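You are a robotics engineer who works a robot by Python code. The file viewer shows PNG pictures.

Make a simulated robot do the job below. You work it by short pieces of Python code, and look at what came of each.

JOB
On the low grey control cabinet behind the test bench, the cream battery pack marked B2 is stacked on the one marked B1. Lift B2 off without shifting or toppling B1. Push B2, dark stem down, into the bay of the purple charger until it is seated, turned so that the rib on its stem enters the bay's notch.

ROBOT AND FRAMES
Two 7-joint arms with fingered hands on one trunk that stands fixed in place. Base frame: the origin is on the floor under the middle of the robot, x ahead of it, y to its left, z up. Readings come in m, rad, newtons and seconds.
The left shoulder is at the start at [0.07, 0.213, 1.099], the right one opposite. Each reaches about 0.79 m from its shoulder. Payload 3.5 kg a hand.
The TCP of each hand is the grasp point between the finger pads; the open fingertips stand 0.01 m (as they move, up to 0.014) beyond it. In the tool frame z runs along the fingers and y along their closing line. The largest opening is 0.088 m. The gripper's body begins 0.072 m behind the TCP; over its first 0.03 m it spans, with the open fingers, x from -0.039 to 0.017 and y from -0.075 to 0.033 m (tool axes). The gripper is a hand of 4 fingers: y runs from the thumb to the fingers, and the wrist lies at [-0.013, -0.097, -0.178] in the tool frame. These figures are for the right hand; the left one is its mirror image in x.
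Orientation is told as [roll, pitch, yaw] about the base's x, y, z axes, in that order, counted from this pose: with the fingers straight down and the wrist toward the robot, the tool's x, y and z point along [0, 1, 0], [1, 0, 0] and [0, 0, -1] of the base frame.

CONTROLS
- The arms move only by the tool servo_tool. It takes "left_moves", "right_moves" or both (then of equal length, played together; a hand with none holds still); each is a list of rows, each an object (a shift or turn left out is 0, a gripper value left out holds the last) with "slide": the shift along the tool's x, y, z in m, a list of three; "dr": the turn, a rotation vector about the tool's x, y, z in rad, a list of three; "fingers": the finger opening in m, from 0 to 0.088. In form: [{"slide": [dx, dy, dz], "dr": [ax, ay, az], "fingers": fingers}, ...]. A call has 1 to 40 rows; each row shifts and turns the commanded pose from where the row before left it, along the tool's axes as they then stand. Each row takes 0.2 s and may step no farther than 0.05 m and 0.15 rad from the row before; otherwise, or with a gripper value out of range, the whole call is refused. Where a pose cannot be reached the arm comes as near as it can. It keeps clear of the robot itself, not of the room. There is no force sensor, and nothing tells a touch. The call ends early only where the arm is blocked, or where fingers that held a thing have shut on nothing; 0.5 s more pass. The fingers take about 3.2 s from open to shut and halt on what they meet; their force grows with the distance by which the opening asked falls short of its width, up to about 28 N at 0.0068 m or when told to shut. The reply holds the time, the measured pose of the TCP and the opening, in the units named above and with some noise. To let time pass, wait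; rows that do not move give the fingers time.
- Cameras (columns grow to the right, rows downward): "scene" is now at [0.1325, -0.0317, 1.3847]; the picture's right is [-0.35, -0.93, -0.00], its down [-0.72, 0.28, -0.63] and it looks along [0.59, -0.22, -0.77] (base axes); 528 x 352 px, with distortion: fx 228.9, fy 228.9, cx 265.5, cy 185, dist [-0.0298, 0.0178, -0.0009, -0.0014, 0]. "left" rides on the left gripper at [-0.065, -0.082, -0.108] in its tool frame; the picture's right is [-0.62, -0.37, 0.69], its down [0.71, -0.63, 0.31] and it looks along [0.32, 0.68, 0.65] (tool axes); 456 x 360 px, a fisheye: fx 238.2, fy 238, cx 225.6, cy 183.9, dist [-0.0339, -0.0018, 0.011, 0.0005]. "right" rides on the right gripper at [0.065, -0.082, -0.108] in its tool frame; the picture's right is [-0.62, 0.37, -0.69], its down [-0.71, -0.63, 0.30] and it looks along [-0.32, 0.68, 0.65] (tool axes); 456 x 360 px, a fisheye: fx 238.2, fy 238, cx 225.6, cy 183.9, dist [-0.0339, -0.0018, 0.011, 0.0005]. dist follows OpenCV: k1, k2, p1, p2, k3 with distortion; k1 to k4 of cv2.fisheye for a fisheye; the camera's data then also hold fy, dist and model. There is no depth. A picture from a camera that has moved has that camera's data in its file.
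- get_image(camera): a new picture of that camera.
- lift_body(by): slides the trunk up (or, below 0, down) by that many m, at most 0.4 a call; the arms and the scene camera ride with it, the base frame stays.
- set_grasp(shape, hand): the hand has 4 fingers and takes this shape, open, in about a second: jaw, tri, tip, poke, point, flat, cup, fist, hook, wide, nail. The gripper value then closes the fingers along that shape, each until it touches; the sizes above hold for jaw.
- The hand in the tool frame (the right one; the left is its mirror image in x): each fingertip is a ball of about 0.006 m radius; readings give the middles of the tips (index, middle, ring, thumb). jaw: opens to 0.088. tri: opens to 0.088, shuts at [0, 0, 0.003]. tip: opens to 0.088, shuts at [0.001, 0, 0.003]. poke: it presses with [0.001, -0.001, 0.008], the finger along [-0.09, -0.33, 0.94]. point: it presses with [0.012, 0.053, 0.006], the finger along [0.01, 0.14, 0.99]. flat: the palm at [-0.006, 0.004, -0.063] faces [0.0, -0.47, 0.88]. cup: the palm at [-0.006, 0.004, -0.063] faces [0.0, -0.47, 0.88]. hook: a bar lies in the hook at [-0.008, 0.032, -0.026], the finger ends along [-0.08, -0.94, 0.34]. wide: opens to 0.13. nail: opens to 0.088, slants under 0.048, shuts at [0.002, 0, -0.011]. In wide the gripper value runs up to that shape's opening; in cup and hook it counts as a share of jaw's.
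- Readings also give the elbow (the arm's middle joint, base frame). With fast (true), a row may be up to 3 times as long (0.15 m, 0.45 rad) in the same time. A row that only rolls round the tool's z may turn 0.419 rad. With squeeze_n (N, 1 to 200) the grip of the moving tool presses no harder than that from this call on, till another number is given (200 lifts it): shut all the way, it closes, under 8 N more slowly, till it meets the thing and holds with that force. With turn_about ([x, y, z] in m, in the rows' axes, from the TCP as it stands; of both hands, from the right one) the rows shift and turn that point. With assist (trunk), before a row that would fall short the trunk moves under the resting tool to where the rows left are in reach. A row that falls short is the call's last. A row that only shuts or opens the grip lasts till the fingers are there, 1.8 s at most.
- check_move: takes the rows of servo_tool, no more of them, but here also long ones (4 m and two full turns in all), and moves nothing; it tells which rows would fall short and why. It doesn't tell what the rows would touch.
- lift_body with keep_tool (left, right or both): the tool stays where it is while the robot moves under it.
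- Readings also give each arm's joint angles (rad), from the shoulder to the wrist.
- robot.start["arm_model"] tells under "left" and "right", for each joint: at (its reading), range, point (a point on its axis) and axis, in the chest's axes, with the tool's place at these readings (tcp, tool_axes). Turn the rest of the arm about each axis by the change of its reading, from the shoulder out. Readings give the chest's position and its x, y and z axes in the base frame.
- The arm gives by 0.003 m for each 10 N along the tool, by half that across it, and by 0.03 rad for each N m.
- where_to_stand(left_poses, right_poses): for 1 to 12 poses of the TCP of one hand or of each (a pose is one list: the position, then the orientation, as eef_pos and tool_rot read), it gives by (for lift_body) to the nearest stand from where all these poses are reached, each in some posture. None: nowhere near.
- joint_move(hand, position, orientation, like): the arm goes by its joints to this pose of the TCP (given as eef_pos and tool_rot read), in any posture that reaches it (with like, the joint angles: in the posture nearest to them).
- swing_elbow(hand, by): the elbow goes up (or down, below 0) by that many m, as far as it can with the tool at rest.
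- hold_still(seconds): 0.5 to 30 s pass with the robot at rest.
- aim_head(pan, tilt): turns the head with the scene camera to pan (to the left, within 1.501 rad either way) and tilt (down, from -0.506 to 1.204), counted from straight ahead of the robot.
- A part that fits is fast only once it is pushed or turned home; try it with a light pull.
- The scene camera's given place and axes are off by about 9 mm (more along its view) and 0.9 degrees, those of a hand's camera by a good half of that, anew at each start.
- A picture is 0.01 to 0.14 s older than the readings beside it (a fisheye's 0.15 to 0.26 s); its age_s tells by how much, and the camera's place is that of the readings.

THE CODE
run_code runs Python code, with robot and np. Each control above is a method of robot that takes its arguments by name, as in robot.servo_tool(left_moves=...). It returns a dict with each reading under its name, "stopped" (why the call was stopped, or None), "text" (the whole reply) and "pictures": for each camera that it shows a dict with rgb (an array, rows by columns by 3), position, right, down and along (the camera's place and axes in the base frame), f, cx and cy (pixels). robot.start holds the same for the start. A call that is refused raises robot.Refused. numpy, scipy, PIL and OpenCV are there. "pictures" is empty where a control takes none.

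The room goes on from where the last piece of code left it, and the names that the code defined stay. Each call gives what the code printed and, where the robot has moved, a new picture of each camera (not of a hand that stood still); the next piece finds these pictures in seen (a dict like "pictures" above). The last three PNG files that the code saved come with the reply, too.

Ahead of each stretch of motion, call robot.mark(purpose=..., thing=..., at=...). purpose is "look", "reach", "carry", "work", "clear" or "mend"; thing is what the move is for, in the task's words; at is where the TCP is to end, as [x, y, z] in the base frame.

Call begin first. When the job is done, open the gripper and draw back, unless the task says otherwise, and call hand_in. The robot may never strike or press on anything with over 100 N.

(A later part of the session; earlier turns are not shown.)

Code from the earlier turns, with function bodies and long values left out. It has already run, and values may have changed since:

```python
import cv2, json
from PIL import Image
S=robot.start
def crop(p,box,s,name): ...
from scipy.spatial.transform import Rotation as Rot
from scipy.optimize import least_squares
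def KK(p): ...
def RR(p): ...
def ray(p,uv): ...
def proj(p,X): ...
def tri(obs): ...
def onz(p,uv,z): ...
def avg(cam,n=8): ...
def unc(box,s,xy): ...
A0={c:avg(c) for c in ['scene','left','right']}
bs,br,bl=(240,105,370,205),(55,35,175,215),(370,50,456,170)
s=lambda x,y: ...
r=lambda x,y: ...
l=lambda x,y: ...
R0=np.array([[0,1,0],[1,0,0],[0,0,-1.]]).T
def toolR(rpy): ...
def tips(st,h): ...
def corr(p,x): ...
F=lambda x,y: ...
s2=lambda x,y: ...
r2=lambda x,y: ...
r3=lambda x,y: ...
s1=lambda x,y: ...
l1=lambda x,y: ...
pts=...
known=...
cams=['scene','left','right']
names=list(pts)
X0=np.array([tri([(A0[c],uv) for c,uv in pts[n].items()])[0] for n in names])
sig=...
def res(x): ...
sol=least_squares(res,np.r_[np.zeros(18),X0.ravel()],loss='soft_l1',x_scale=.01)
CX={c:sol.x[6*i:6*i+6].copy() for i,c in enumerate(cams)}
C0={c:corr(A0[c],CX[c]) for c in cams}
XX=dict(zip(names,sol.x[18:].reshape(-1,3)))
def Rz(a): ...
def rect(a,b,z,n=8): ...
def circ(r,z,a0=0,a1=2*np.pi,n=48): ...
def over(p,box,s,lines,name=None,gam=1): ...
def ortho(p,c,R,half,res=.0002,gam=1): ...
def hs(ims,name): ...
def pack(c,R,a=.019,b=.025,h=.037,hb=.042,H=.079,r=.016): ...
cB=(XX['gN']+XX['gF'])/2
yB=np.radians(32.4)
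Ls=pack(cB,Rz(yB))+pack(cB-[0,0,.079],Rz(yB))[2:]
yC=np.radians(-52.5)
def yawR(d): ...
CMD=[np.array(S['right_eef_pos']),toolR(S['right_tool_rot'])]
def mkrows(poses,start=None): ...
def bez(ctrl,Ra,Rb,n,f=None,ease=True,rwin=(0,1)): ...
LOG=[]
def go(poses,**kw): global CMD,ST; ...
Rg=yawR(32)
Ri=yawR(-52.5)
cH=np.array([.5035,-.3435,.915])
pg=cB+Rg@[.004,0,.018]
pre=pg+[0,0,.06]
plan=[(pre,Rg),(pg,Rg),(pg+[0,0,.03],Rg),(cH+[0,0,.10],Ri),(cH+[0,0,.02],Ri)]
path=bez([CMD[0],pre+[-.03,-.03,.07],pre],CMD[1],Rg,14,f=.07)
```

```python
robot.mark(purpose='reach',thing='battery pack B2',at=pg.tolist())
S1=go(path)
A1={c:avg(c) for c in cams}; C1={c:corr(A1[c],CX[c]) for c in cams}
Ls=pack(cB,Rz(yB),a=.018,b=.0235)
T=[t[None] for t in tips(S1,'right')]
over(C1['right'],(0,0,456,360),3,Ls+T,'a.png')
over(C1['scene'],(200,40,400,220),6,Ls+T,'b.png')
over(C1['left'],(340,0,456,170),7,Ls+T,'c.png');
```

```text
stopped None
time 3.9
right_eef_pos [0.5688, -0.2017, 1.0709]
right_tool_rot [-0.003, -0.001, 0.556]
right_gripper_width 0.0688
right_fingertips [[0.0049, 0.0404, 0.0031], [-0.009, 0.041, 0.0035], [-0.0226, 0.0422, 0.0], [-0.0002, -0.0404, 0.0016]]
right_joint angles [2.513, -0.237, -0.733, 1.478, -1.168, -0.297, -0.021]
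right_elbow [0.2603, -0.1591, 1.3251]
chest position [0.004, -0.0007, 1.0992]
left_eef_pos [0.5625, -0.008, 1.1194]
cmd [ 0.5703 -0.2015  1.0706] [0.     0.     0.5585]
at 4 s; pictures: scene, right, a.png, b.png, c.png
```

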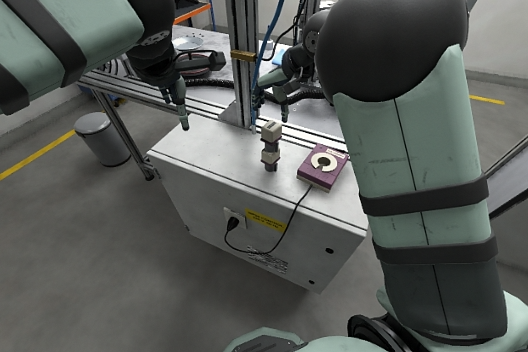

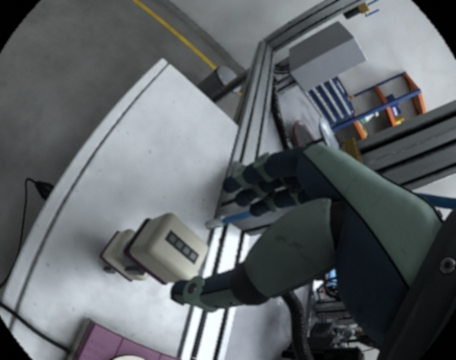

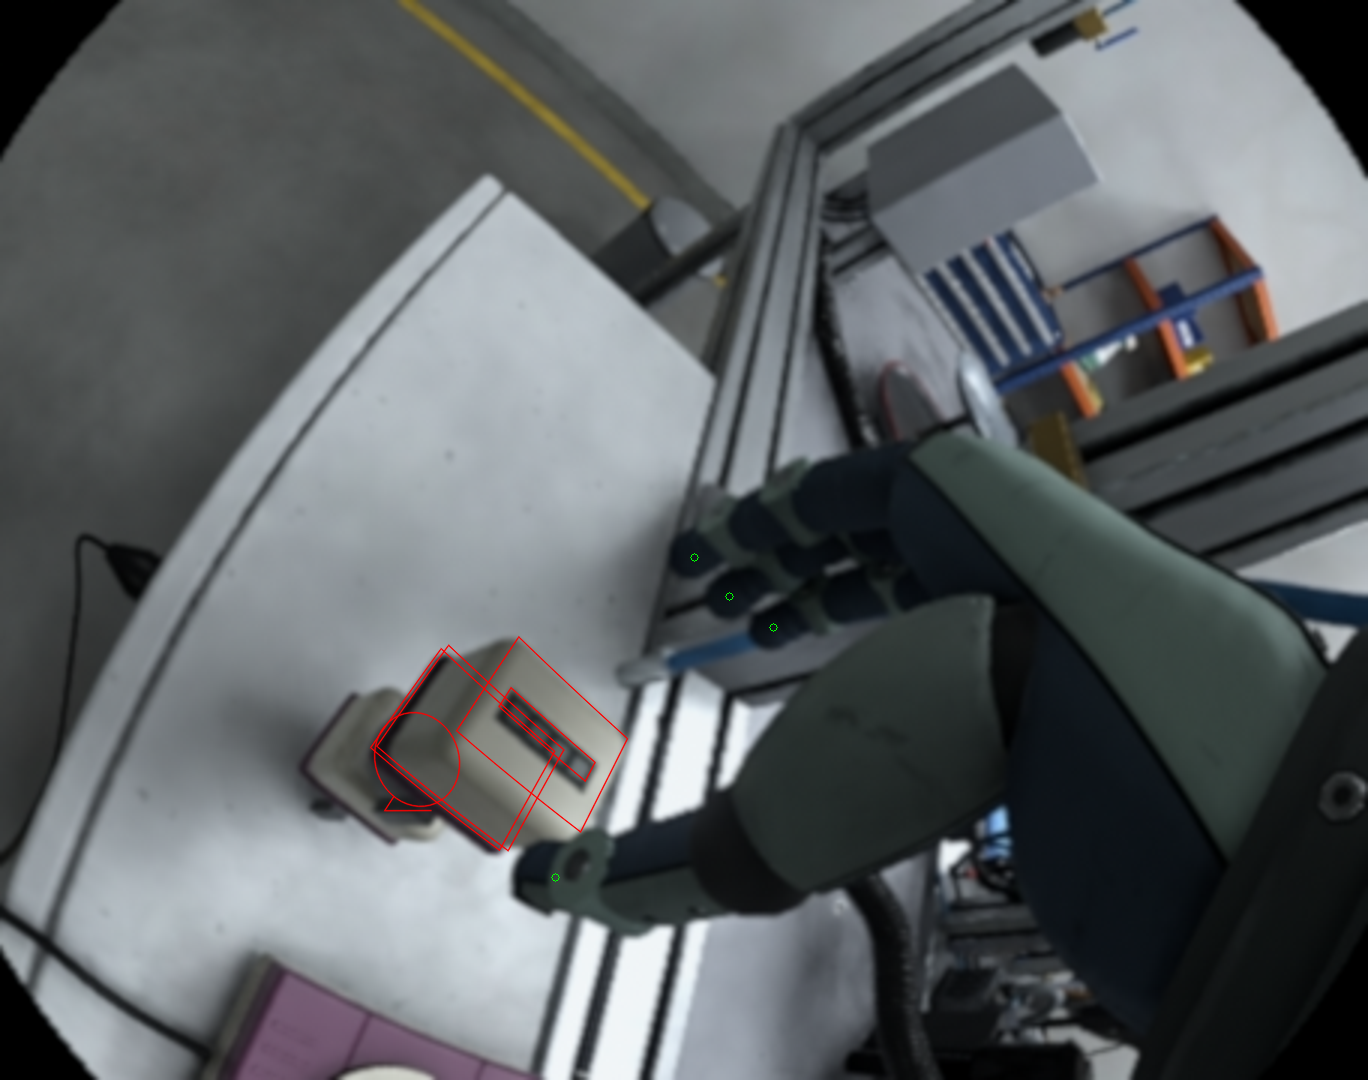

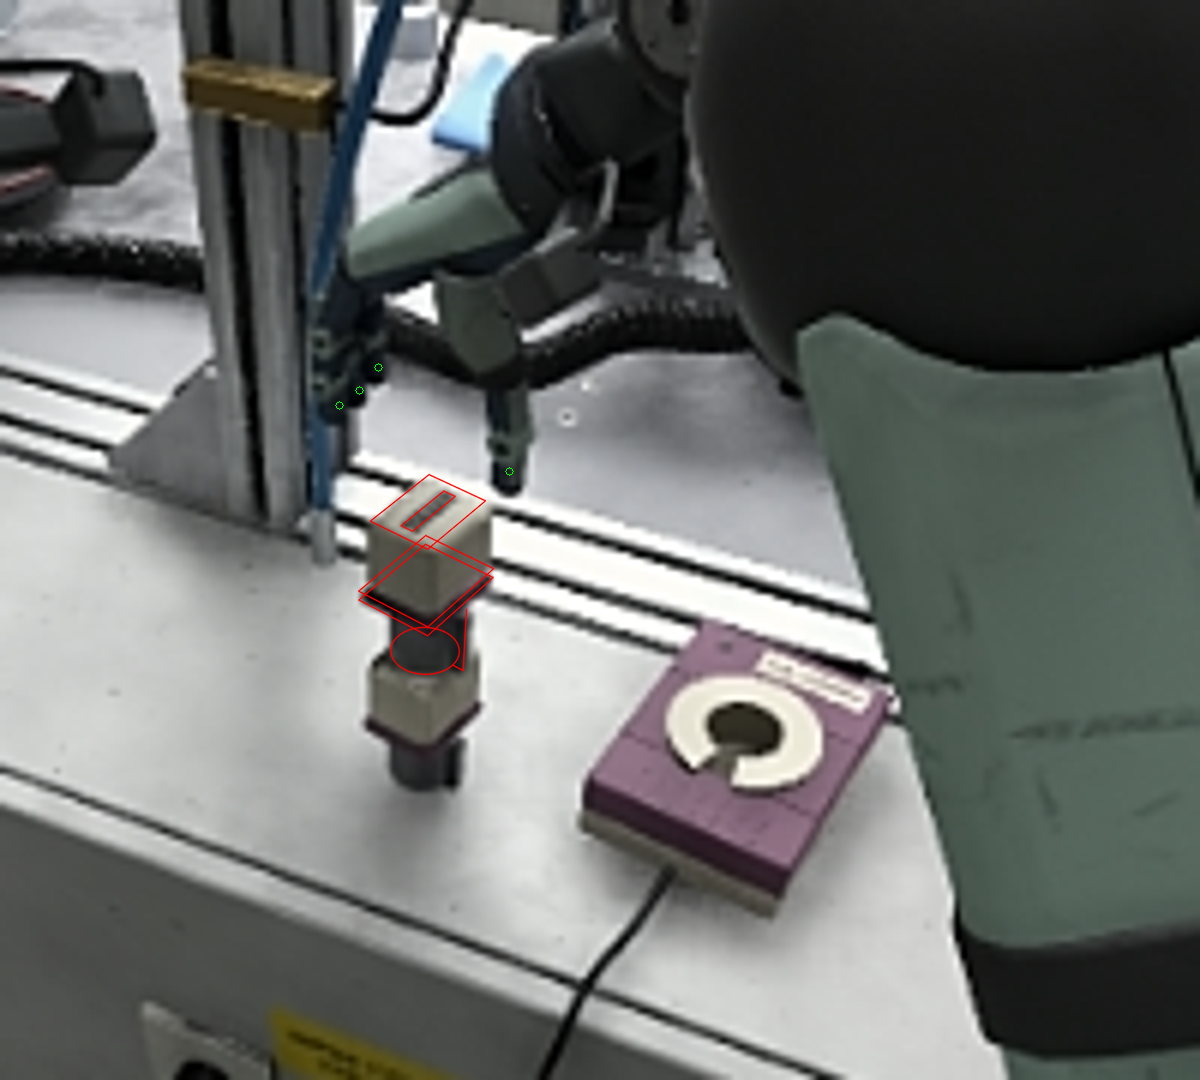

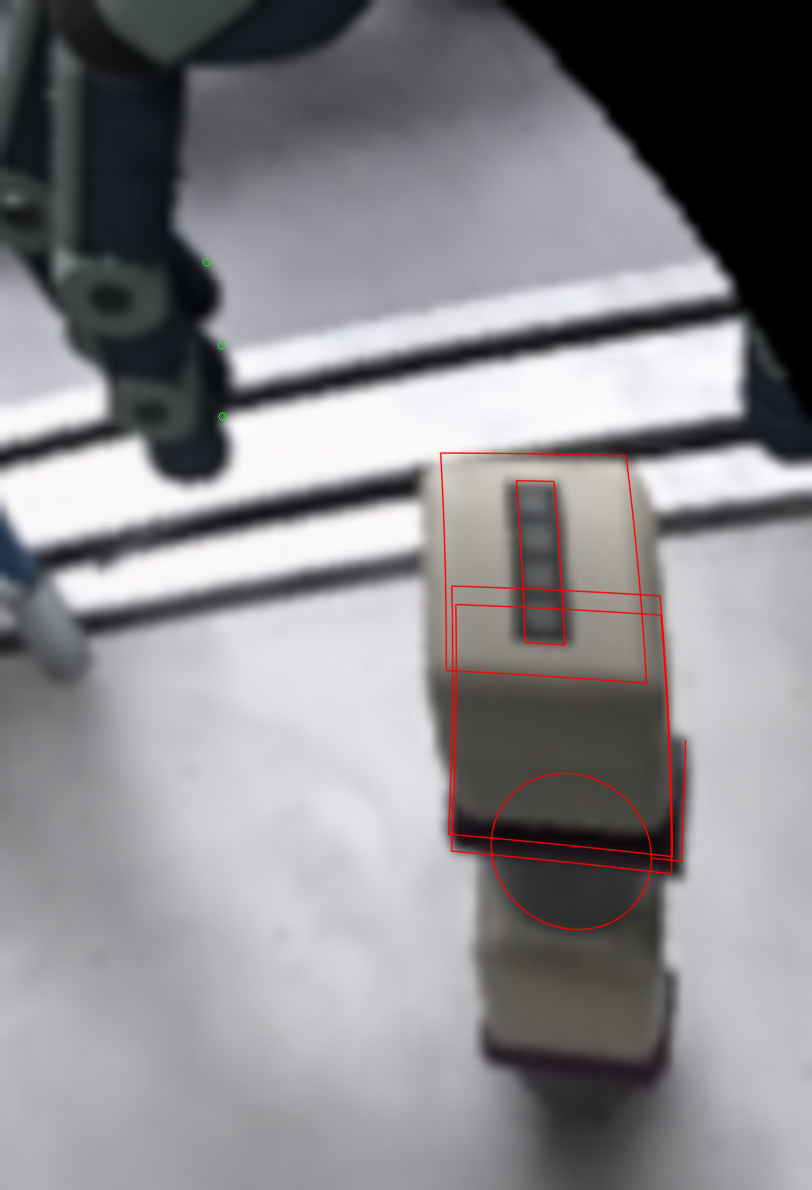

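```python
over(A1['right'],(90,195,220,295),10,[],'a.png',gam=.8)
over(A1['left'],(345,25,456,165),8,[],'b.png',gam=.7)
over(A1['right'],(160,150,290,320),7,[],'c.png',gam=.55)
for c in ['scene','left']:
    print(c,A1[c]['position']-A0[c]['position'],Rot.from_matrix(RR(A0[c]).T@RR(A1[c])).as_rotvec())
g=lambda p,b:np.asarray(p['rgb']).astype(np.float32).mean(2)[b[1]:b[3],b[0]:b[2]].copy()
def shift(p,q,b):
    w=np.eye(2,3,dtype=np.float32); cc,w=cv2.findTransformECC(g(p,b),g(q,b),w,cv2.MOTION_TRANSLATION); return round(cc,3),w[:,2]
print(shift(A0['scene'],A1['scene'],(140,140,340,280)),shift(A0['left'],A1['left'],(390,80,445,170)))
def camtool(p,st,h='right'):
    R=toolR(st[h+'_tool_rot']); return R.T@(p['position']-st[h+'_eef_pos']),(R.T@RR(p)).T
print(camtool(A0['right'],S)); print(camtool(A1['right'],S1)); print(camtool(S1['pictures']['right'],S1) if S1['pictures'] else None)
```

```text
scene [0.0012 0.0009 0.    ] [-0.0006  0.0005 -0.0007]
left [ 0.0003  0.0005 -0.0001] [-0.0009  0.0003  0.0007]
(0.995, array([0.282 , 0.0563], dtype=float32)) (0.972, array([ 0.3206, -0.9302], dtype=float32))
(array([ 0.0645, -0.0818, -0.1103]), array([[-0.6185,  0.3696, -0.6936],
       [-0.7156, -0.6294,  0.3027],
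       [-0.3247,  0.6836,  0.6537]]))
(array([ 0.0653, -0.0813, -0.1093]), array([[-0.6195,  0.3665, -0.6942],
       [-0.7138, -0.6309,  0.3039],
       [-0.3265,  0.6839,  0.6525]]))
None
at 4 s; pictures: a.png, b.png, c.png
```

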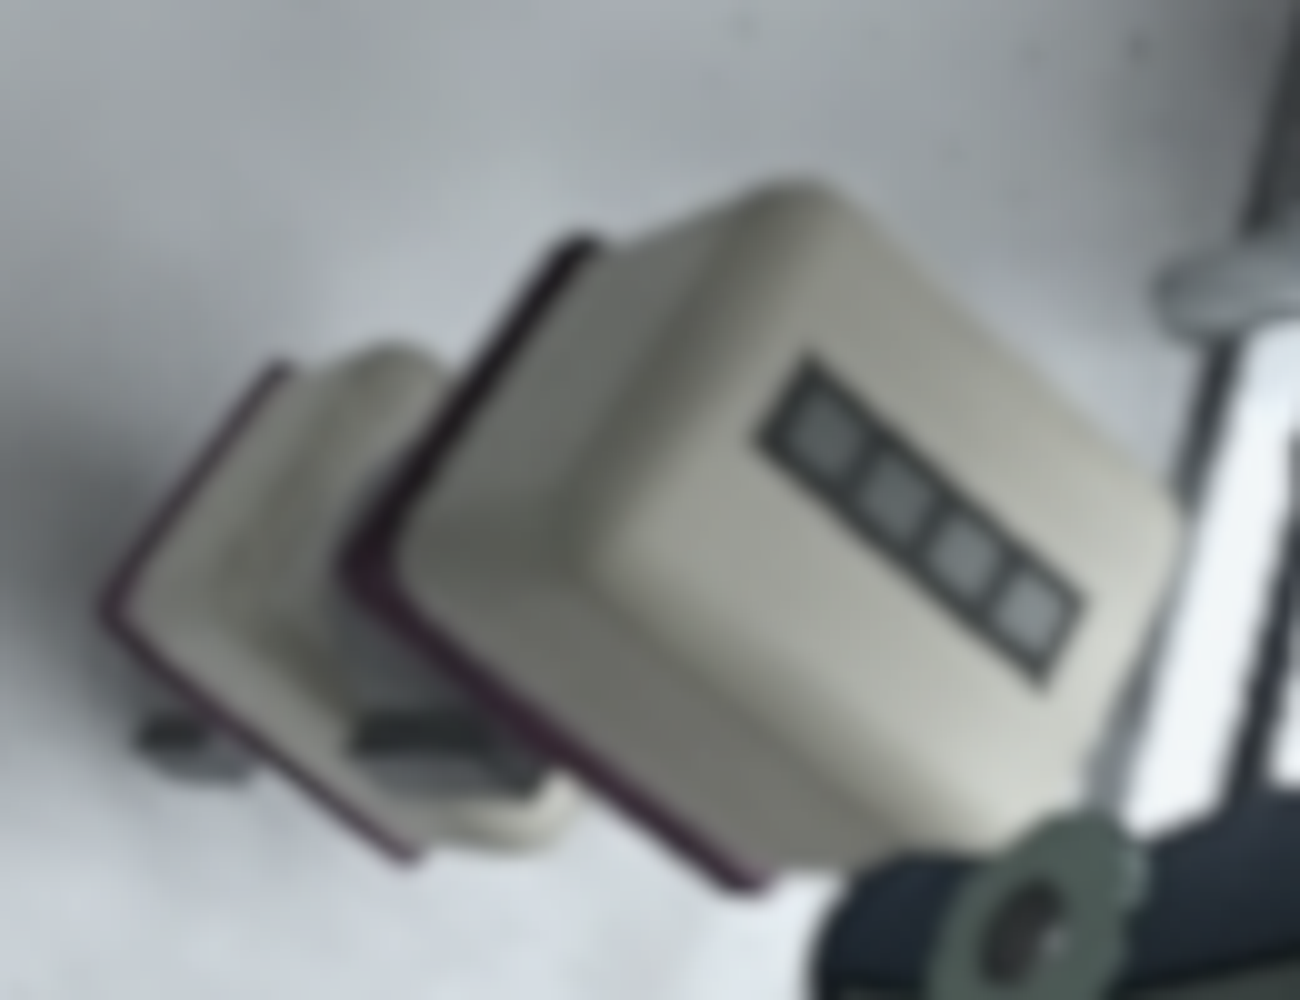

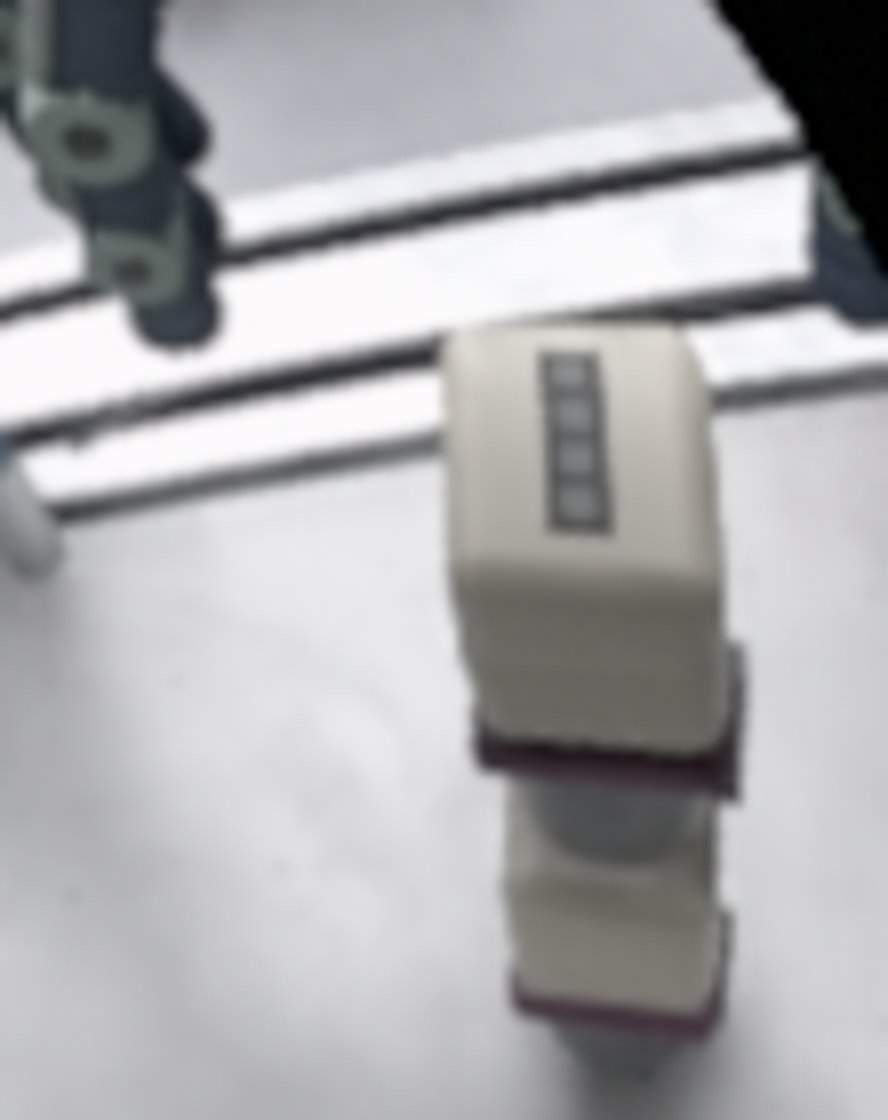

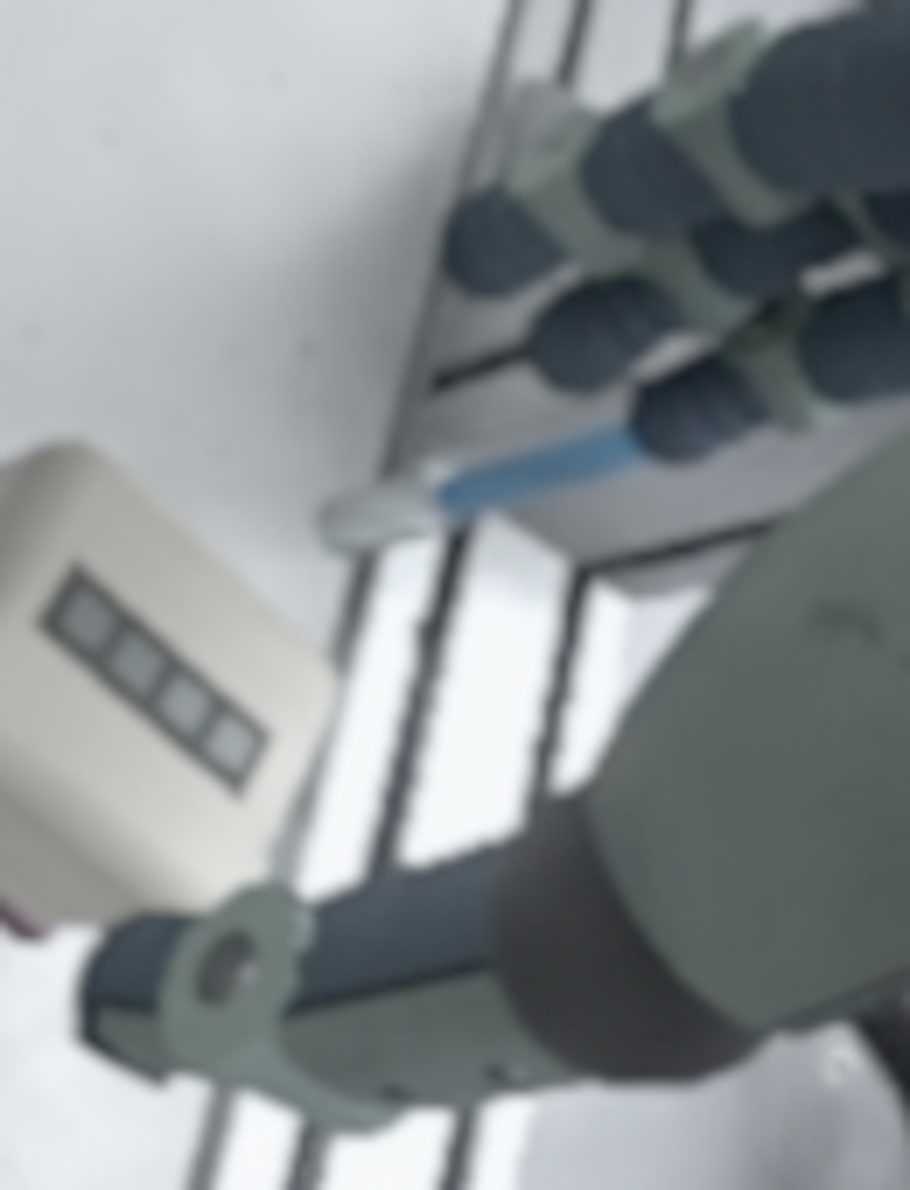

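```python
Rct=Rot.from_matrix([camtool(A0['right'],S)[1].T,camtool(A1['right'],S1)[1].T]).mean().as_matrix(); pct=np.array([.065,-.0817,-.1084])
def toolof(p):
    R=RR(p)@Rct.T; R=Rot.from_matrix(R).as_matrix(); return p['position']-R@pct,R
def tipsC(p,st):
    t,R=toolof(p); return t+np.array(st['right_fingertips'])@R.T
V={'s0':('scene',A0['scene']),'l0':('left',A0['left']),'r0':('right',A0['right']),'s1':('scene',A1['scene']),'l1':('left',A1['left']),'r1':('right',A1['right'])}
OB={n:{c[0]+'0':uv for c,uv in d.items()} for n,d in pts.items()}
ra=lambda x,y:unc((90,195),10,(x,y)); lb=lambda x,y:unc((345,25),8,(x,y)); rc=lambda x,y:unc((160,150),7,(x,y)); sb=lambda x,y:unc((200,40),6,(x,y))
OB['cabNL']['r1']=F(489,172);OB['cabNL2']['r1']=F(507,189);OB['cabFL']['r1']=F(716,380)
OB['gN']['r1']=ra(779,394);OB['gF']['r1']=ra(1066,646);OB['gN']['l1']=lb(581,534);OB['gF']['l1']=lb(568,352)
OB['g1']=dict(r1=ra(808,351),l1=lb(549,533));OB['g2']=dict(r1=ra(750,437),l1=lb(613,535));OB['g3']=dict(r1=ra(1043,692),l1=lb(599,353));OB['g4']=dict(r1=ra(1089,600),l1=lb(538,351))
OB['bNR']['r1']=ra(333,570);OB['bNR']['l1']=lb(741,800);OB['b1NR']['r1']=ra(97,608);OB['b1NR']['l1']=lb(719,1040)
OB['chNL']['r1']=F(279,967); OB['hose']['r1']=ra(1160,295); OB['hose']['l1']=lb(42,570)
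for n in OB:
    if n.startswith(('ch','g','b','hole','cabN')) and 's0' in OB[n]: OB[n]['s1']=OB[n]['s0']+[.28,.06]
T0=tipsC(A0['right'],S);T1=tipsC(A1['right'],S1);TL=tips(S,'left')
KN=[('s0',T0[3],F(1407,303),1.5),('s0',TL[3],F(556,380),1.5),('r0',T0[3],F(528,918),2),('r0',T0[0],F(707,530),1),
('l0',TL[3],F(793,836),3),('l0',TL[0],F(630,495),2),
('r1',T1[0],rc(499,241),.8),('r1',T1[1],rc(584,338),.8),('r1',T1[2],rc(683,410),.8),('r1',T1[3],rc(160,995),2),
('l1',T1[0],lb(177,305),1),('l1',T1[1],lb(180,228),1.5),('l1',T1[2],lb(168,135),1.5),('s1',T1[3],sb(509,481),.7),('s1',T1[0],sb(335,410),.7)]
def BA(verbose=True):
    global CX,CV,XX
    names=list(OB); vs=list(V)
    X0=np.array([tri([(corr(V[v][1],CX[V[v][0]]),uv) for v,uv in OB[n].items()])[0] for n in names])
    idx={v:[i for i,n in enumerate(names) if v in OB[n]] for v in vs}; uvs={v:np.array([OB[names[i]][v] for i in idx[v]]) for v in vs}
    def un(x):
        cx={c:x[6*i:6*i+6] for i,c in enumerate(cams)}; d=x[18:18+6*len(vs)].reshape(-1,6)
        return cx,d,{v:corr(V[v][1],cx[V[v][0]]+d[i]) for i,v in enumerate(vs)},x[18+6*len(vs):].reshape(-1,3)
    def res(x):
        cx,d,C,X=un(x); o=[]
        for v in vs:
            if idx[v]: o+=list(((proj(C[v],X[idx[v]])-uvs[v])/.4).ravel())
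        for v,Y,uv,sg in KN: o+=list((proj(C[v],Y)[0]-uv)/sg)
        for g_ in (['cabNL','cabNL2','cabFL','cabNR','cabNR2','cabFR'],['chNL','chNR','chFL','chFR'],['gN','gF','g1','g2','g3','g4']):
            z=np.array([X[names.index(n)][2] for n in g_]); o+=list((z-z.mean())/.0005)
        for c in cams: o+=list(cx[c]/sig[c])
        o+=list((d/[.0004,.0004,.0004,.001,.001,.001]).ravel())
        return np.array(o)
    sol=least_squares(res,np.r_[np.ravel([CX[c] for c in cams]),np.zeros(6*len(vs)),X0.ravel()],loss='soft_l1',f_scale=1.5,x_scale=.01)
    CX,d,CV,X=un(sol.x); XX=dict(zip(names,X)); print(sol.cost,CX); print(d)
    if verbose:
        for n in names: print(n,XX[n],{v:np.round(proj(CV[v],XX[n])[0]-uv,1).tolist() for v,uv in OB[n].items()})
        for v,Y,uv,sg in KN: print(v,np.round(proj(CV[v],Y)[0]-uv,1),end='; ')
BA()
cB=(XX['gN']+XX['gF'])/2; d=XX['gN']-XX['gF']; print('\n',cB,np.degrees(np.arctan2(d[1],d[0]))-90)
t,R=toolof(A1['right']); print('tool',t,Rot.from_matrix(R@R0.T).as_euler('xyz',degrees=True),R.T@(cB-t))
Ls=pack(cB,Rz(np.radians(32)),a=.018,b=.0235)
hs([over(CV['r1'],(90,195,220,295),8,Ls),over(CV['l1'],(390,55,450,165),7,Ls)],'a.png')
hs([ortho(CV[v],cB,Rz(np.radians(32)),.035,.0001) for v in['r1','l1']],'b.png')
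```

```text
63.13650867265973 {'scene': array([ 0.0019, -0.0002, -0.0083, -0.0178, -0.0084, -0.0111]), 'left': array([ 0.0048,  0.0045, -0.0084, -0.0131, -0.0003,  0.0022]), 'right': array([ 0.0008, -0.0016,  0.0086, -0.0046,  0.0034,  0.0082])}
[[-0.     -0.      0.0001 -0.0001 -0.0001 -0.0001]
 [-0.      0.0001  0.0001 -0.0008  0.0001 -0.    ]
 [ 0.0001 -0.0001 -0.     -0.      0.0003  0.0012]
 [ 0.      0.     -0.0001 -0.      0.     -0.    ]
 [ 0.0001 -0.     -0.0001  0.0005 -0.0001  0.0001]
 [-0.0001  0.      0.0001 -0.0001 -0.0002 -0.001 ]]
cabNL [0.7661 0.1477 0.8757] {'s0': [0.1, -0.1], 'r0': [0.4, -0.0], 'l0': [-0.3, 0.4], 'r1': [-0.3, 0.4], 's1': [-0.0, -0.2]}
cabNL2 [0.7798 0.1339 0.8758] {'s0': [-0.0, 0.1], 'r0': [0.3, 0.5], 'l0': [-0.1, 0.2], 'r1': [0.1, 0.1], 's1': [-0.2, 0.0]}
cabFL [ 0.9374 -0.0236  0.8755] {'s0': [0.2, -0.7], 'r0': [0.3, -0.2], 'l0': [0.6, 0.1], 'r1': [-0.1, -0.5]}
cabNR [ 0.2749 -0.3444  0.8758] {'s0': [-0.1, 0.1], 'r0': [0.3, -0.1], 's1': [0.0, 0.3]}
cabNR2 [ 0.2883 -0.3583  0.8755] {'s0': [0.1, -0.2], 'r0': [-0.2, -0.1], 's1': [0.2, -0.1]}
cabFR [ 0.4467 -0.5155  0.8756] {'s0': [0.3, 0.1], 'r0': [0.0, -0.2]}
gN [ 0.5613 -0.1939  1.033 ] {'s0': [-0.2, -0.1], 'r0': [0.4, 0.1], 'l0': [0.2, 0.1], 'r1': [0.2, 0.0], 'l1': [0.0, 0.4], 's1': [-0.1, -0.1]}
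gF [ 0.5772 -0.2189  1.0328] {'s0': [-0.2, -0.3], 'r0': [0.3, 0.4], 'l0': [0.2, 0.0], 'r1': [-0.1, -0.3], 'l1': [0.2, -0.1], 's1': [-0.1, -0.3]}
bNR [ 0.539  -0.1965  0.9927] {'s0': [0.7, 0.5], 'r0': [-0.4, -0.6], 'l0': [-0.5, -0.5], 'r1': [-0.9, 0.1], 'l1': [-0.5, -0.4], 's1': [0.8, 0.5]}
b1NR [ 0.5391 -0.1965  0.9145] {'s0': [0.3, 0.2], 'r0': [-0.0, -0.7], 'l0': [-0.4, -0.3], 'r1': [-0.4, 0.3], 'l1': [-0.3, 0.1], 's1': [0.3, 0.2]}
chNL [ 0.5012 -0.2608  0.9156] {'s0': [-0.1, 0.0], 'r0': [-0.8, 0.0], 'r1': [0.3, 0.1], 's1': [-0.0, 0.1]}
chNR [ 0.4216 -0.3231  0.9155] {'s0': [0.1, -0.2], 'r0': [-0.2, -0.0], 's1': [0.1, -0.1]}
chFL [ 0.5814 -0.3661  0.9156] {'s0': [0.0, -0.0], 'r0': [-0.0, -0.0], 's1': [0.0, 0.0]}
chFR [ 0.5025 -0.4279  0.9157] {'s0': [-0.3, -0.1], 'r0': [0.0, 0.5], 's1': [-0.3, -0.0]}
hole [ 0.4986 -0.3423  0.9231] {'s0': [-0.0, -0.0], 'r0': [0.0, -0.0], 's1': [0.0, 0.1]}
led [ 0.5619 -0.3663  0.9148] {'s0': [-0.2, -0.4], 'r0': [-0.1, 0.2]}
w1 [ 0.8681 -0.4255  0.8401] {'s0': [-0.1, 0.4], 'r0': [0.7, -0.3], 'l0': [0.2, 0.1]}
hose [ 0.7394 -0.2088  0.8749] {'s0': [-0.5, 1.0], 'r0': [-1.7, 0.3], 'l0': [0.3, -0.1], 'r1': [0.6, -0.2], 'l1': [-0.1, -0.4]}
g1 [ 0.5649 -0.1917  1.033 ] {'r1': [0.1, 0.0], 'l1': [0.0, 0.2]}
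g2 [ 0.5578 -0.196   1.0331] {'r1': [0.2, 0.1], 'l1': [-0.0, 0.5]}
g3 [ 0.5737 -0.2214  1.0327] {'r1': [-0.0, -0.2], 'l1': [0.2, -0.2]}
g4 [ 0.5809 -0.2167  1.0328] {'r1': [0.0, -0.1], 'l1': [0.1, -0.1]}
s0 [-1.6  0.7]; s0 [0.1 0.7]; r0 [ 1.  -0.6]; r0 [0.1 0.7]; l0 [-2.1  1.1]; l0 [-0.8  3.8]; r1 [-0.3  0.6]; r1 [-0.8 -0. ]; r1 [-0.1 -0.2]; r1 [ 1.7 -1.7]; l1 [ 0.9 -0.8]; l1 [ 0.5 -1.4]; l1 [ 0.1 -1.7]; s1 [-1.2 -1.1]; s1 [-0.4 -0.2]; 
 [ 0.5693 -0.2064  1.0329] 32.39635581659182
tool [ 0.569  -0.2013  1.0719] [-0.1704 -0.1106 31.7765] [-0.0044 -0.0025  0.039 ]
at 4 s; pictures: a.png, b.png
```

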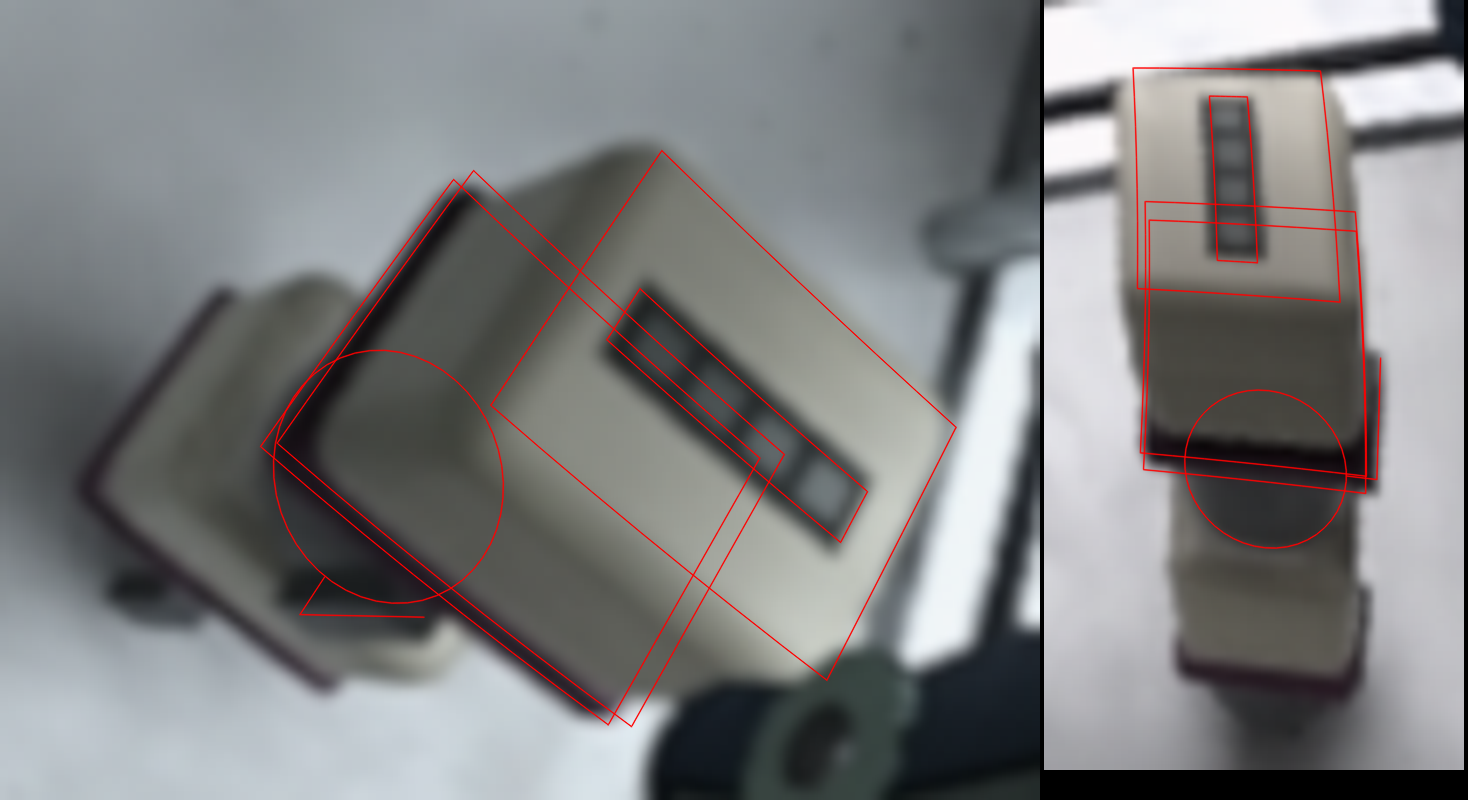

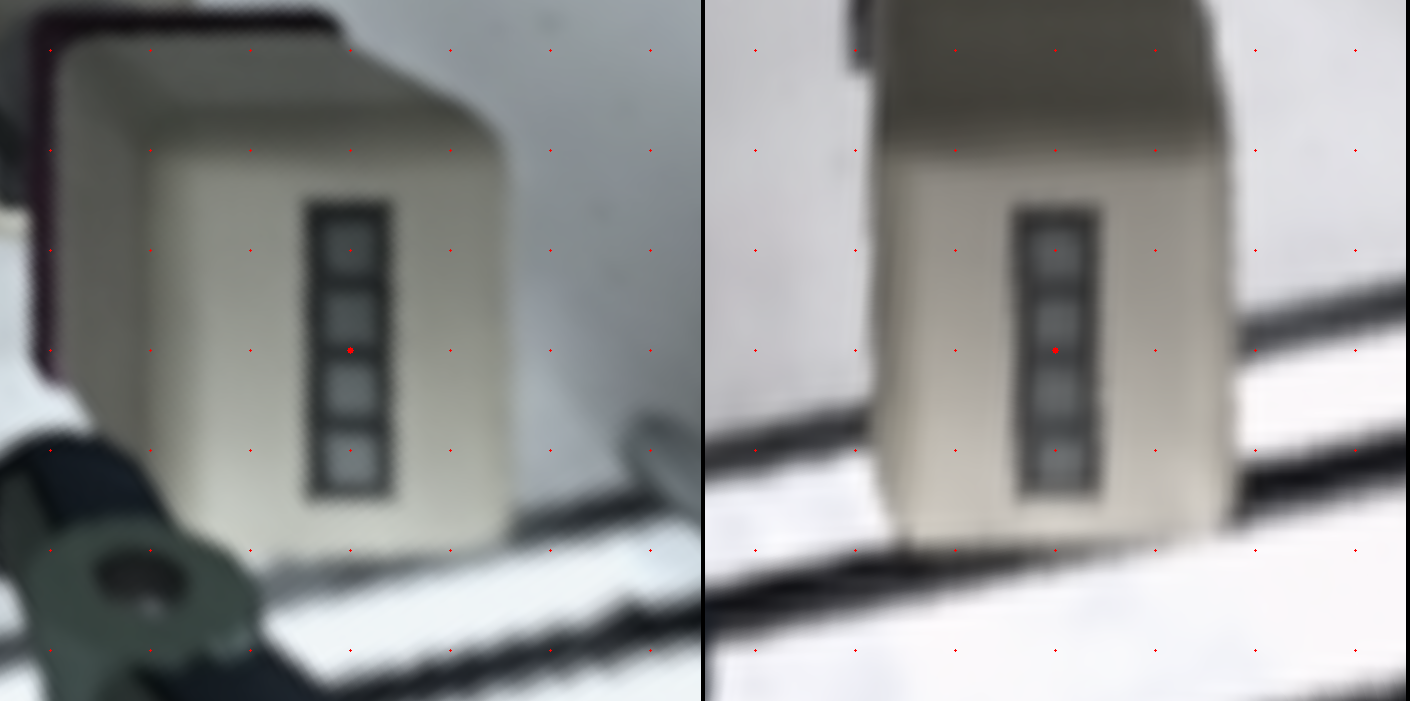

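```python
CMD=list(toolof(A1['right']))
Rg=yawR(32.6); pg=cB+Rg@[.007,0,.018]
robot.mark(purpose='reach',thing='battery pack B2',at=pg.tolist())
S2=go(bez([CMD[0],pg+[0,0,.03],pg],CMD[1],Rg,7,f=.054,rwin=(0,.5)))
A2={c:avg(c) for c in cams}; C2={c:corr(A2[c],CX[c]) for c in cams}
def rep(p):
    t,R=toolof(p); print('tool',t,Rot.from_matrix(R@R0.T).as_euler('xyz',degrees=True)); return t,R
t,R=rep(A2['right']); print(R.T@(cB-t)); print(camtool(A2['right'],S2))
Ls=pack(cB,Rz(np.radians(32.6)),a=.019,b=.022)
T=[t[None] for t in tipsC(A2['right'],S2)]
over(C2['right'],(90,160,300,330),6,Ls+T,'a.png',gam=.7)
over(C2['scene'],(230,90,330,190),9,T,'b.png',gam=.7)
over(C2['left'],(360,30,456,170),8,Ls+T,'c.png',gam=.7);
```

```text
stopped None
time 5.6
right_eef_pos [0.5669, -0.2003, 1.0156]
right_tool_rot [0.0, 0.001, 0.572]
right_gripper_width 0.0537
right_fingertips [[0.0052, 0.0333, 0.0031], [-0.0085, 0.0329, 0.0034], [-0.0228, 0.0325, 0.0003], [0.0001, -0.0343, 0.0028]]
right_joint angles [2.461, -0.243, -0.674, 1.6, -1.077, -0.199, -0.162]
right_elbow [0.2705, -0.1619, 1.3103]
chest position [0.0041, -0.0007, 1.0992]
left_eef_pos [0.5624, -0.0081, 1.1193]
cmd [ 0.5655 -0.2005  1.0149] [0.    0.    0.569]
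tool [ 0.5652 -0.1987  1.0164] [ 0.066   0.0411 32.811 ]
[-0.0087 -0.0007 -0.0165]
(array([ 0.0671, -0.0824, -0.1092]), array([[-0.6195,  0.3683, -0.6933],
       [-0.7148, -0.6296,  0.3043],
       [-0.3244,  0.6841,  0.6533]]))
at 6 s; pictures: scene, right, a.png, b.png, c.png
```

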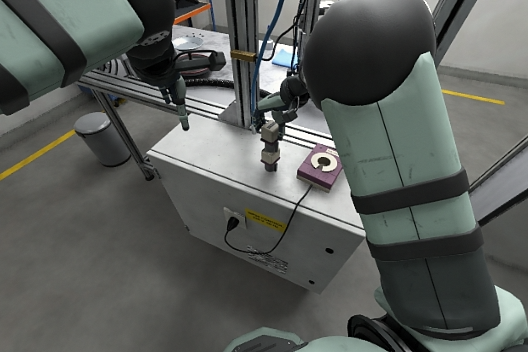

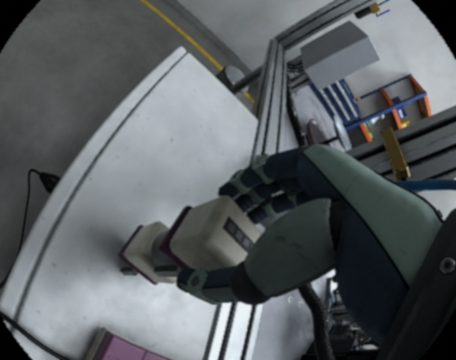

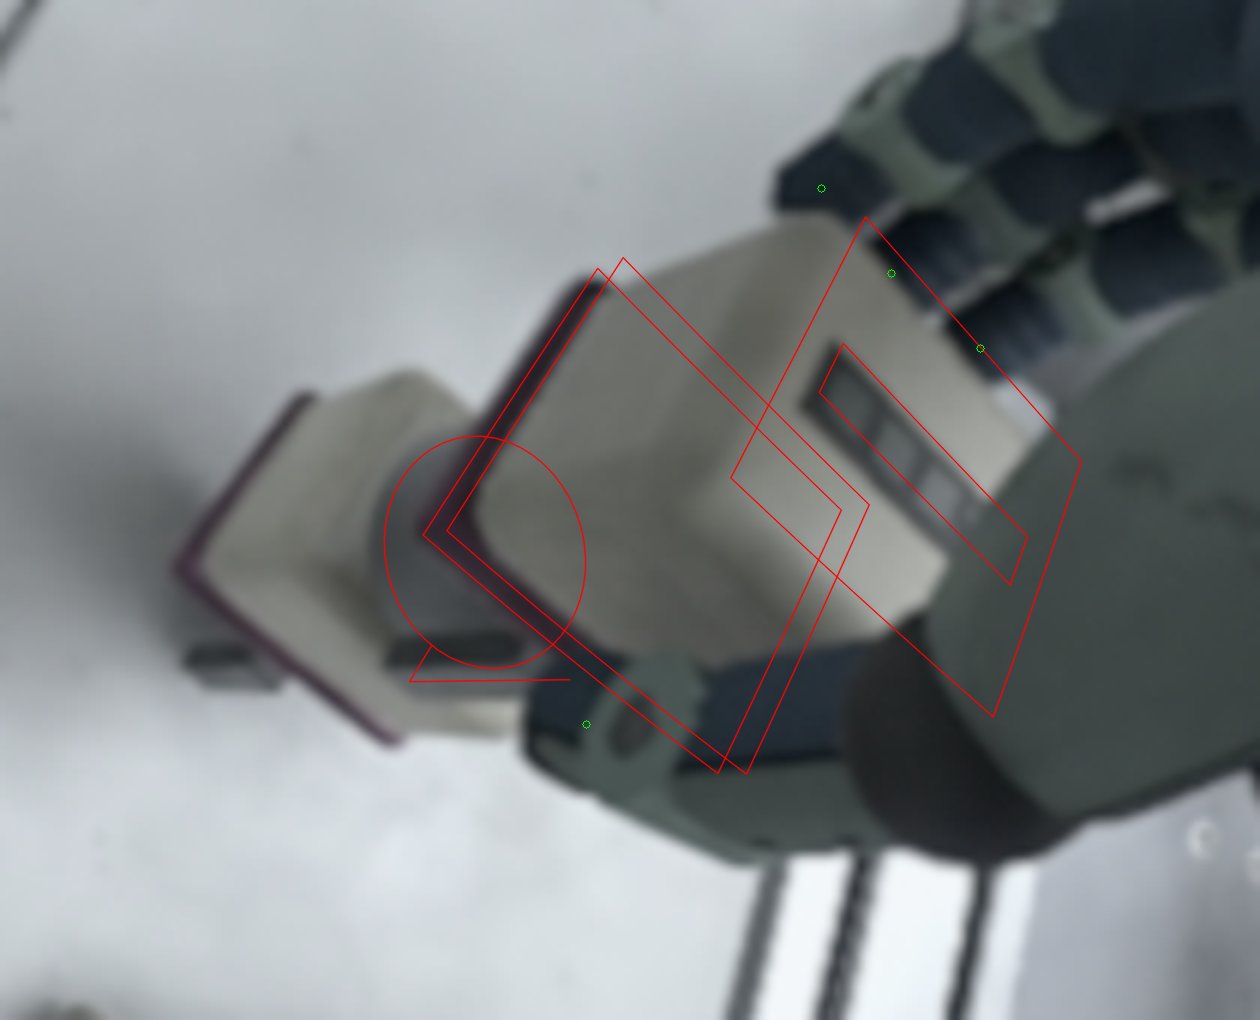

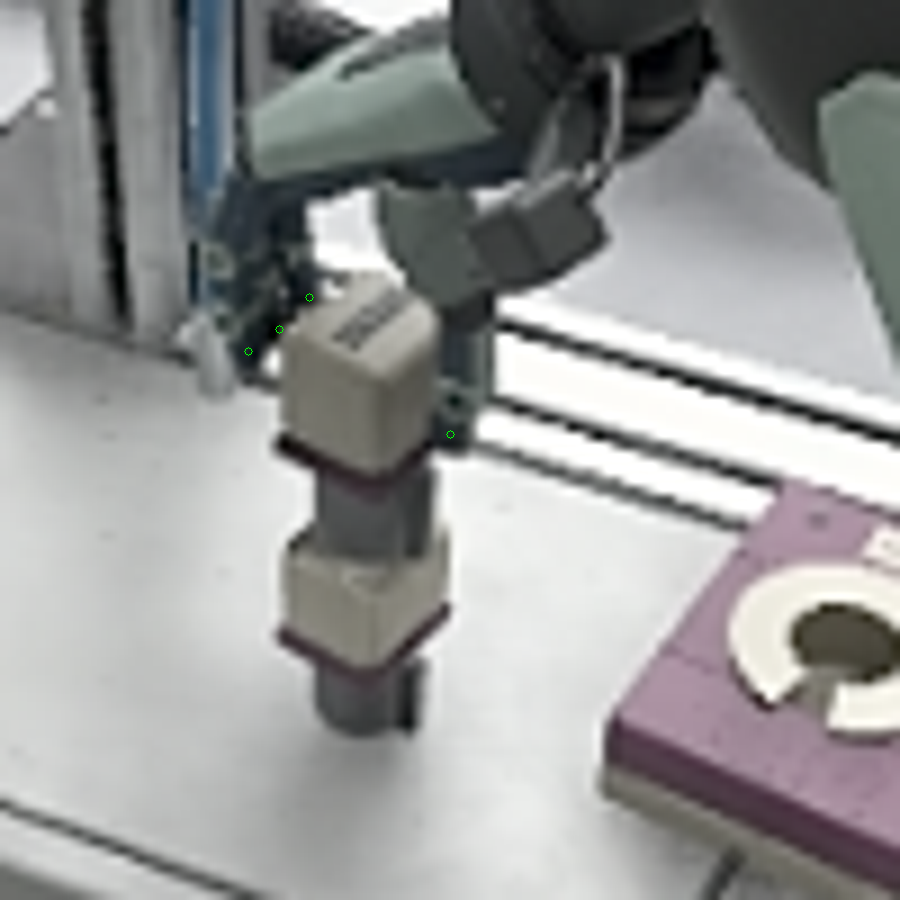

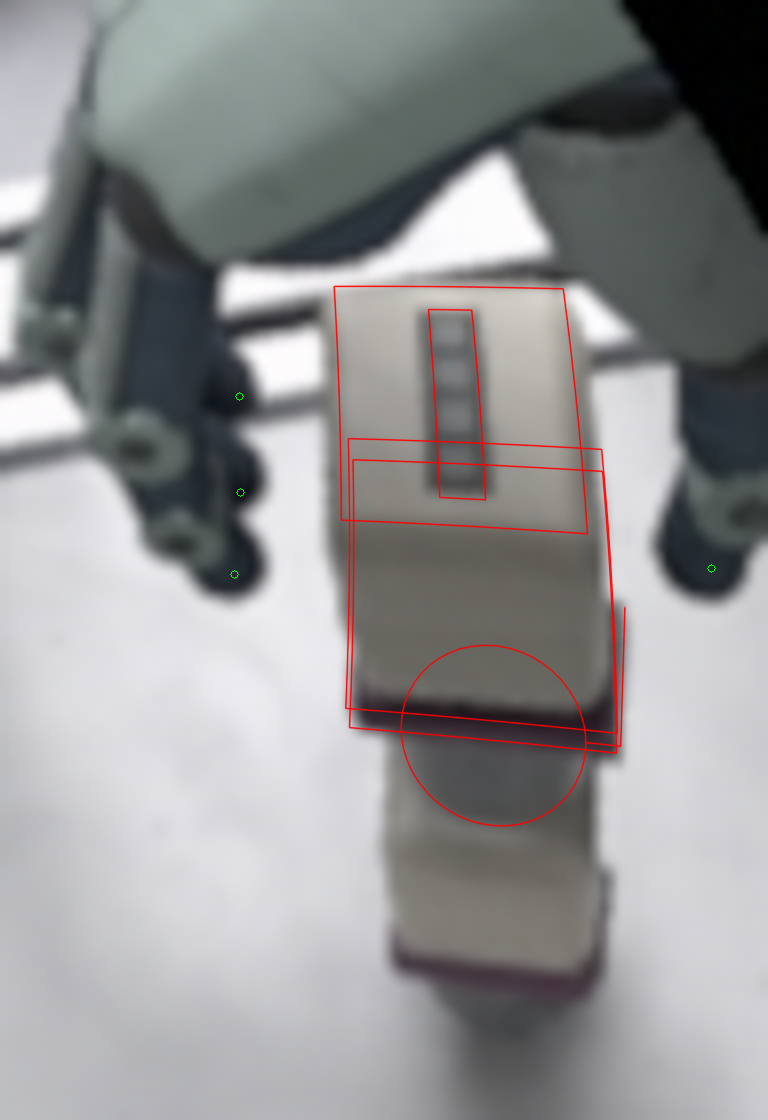

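```python
robot.mark(purpose='reach',thing='battery pack B2',at=pg.tolist())
p=CMD[0]+CMD[1]@[0,-.0008,.001]
S3=go([(p,CMD[1],.046),(p,CMD[1],0.)],squeeze_n=25)
A3={c:avg(c) for c in cams}; C3={c:corr(A3[c],CX[c]) for c in cams}
t,R=rep(A3['right']); print(R.T@(cB-t)); print(camtool(A3['right'],S3))
T=[t[None] for t in tipsC(A3['right'],S3)]
over(C3['right'],(90,160,300,330),6,Ls+T,'a.png',gam=.7)
over(C3['scene'],(230,90,330,190),9,T,'b.png',gam=.7)
over(C3['left'],(360,30,456,170),8,Ls+T,'c.png',gam=.7);
```

```text
stopped None
time 7.5
right_eef_pos [0.5649, -0.1995, 1.0145]
right_tool_rot [0.0, 0.001, 0.572]
right_gripper_width 0.0294
right_fingertips [[0.0046, 0.0219, 0.002], [-0.0091, 0.02, 0.003], [-0.0232, 0.0187, -0.0001], [0.0019, -0.022, 0.0013]]
right_joint angles [2.459, -0.243, -0.675, 1.606, -1.077, -0.195, -0.166]
right_elbow [0.2705, -0.1619, 1.3103]
chest position [0.004, -0.0007, 1.0992]
left_eef_pos [0.5624, -0.008, 1.1195]
cmd [ 0.5648 -0.2009  1.0139] [0.    0.    0.569]
tool [ 0.5651 -0.2     1.0156] [ 0.1516 -0.0486 32.7838]
[-0.0076  0.0001 -0.0173]
(array([ 0.0642, -0.082 , -0.1095]), array([[-0.6206,  0.3668, -0.6929],
       [-0.7141, -0.6295,  0.3064],
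       [-0.3237,  0.6849,  0.6527]]))
at 8 s; pictures: scene, right, a.png, b.png, c.png
```

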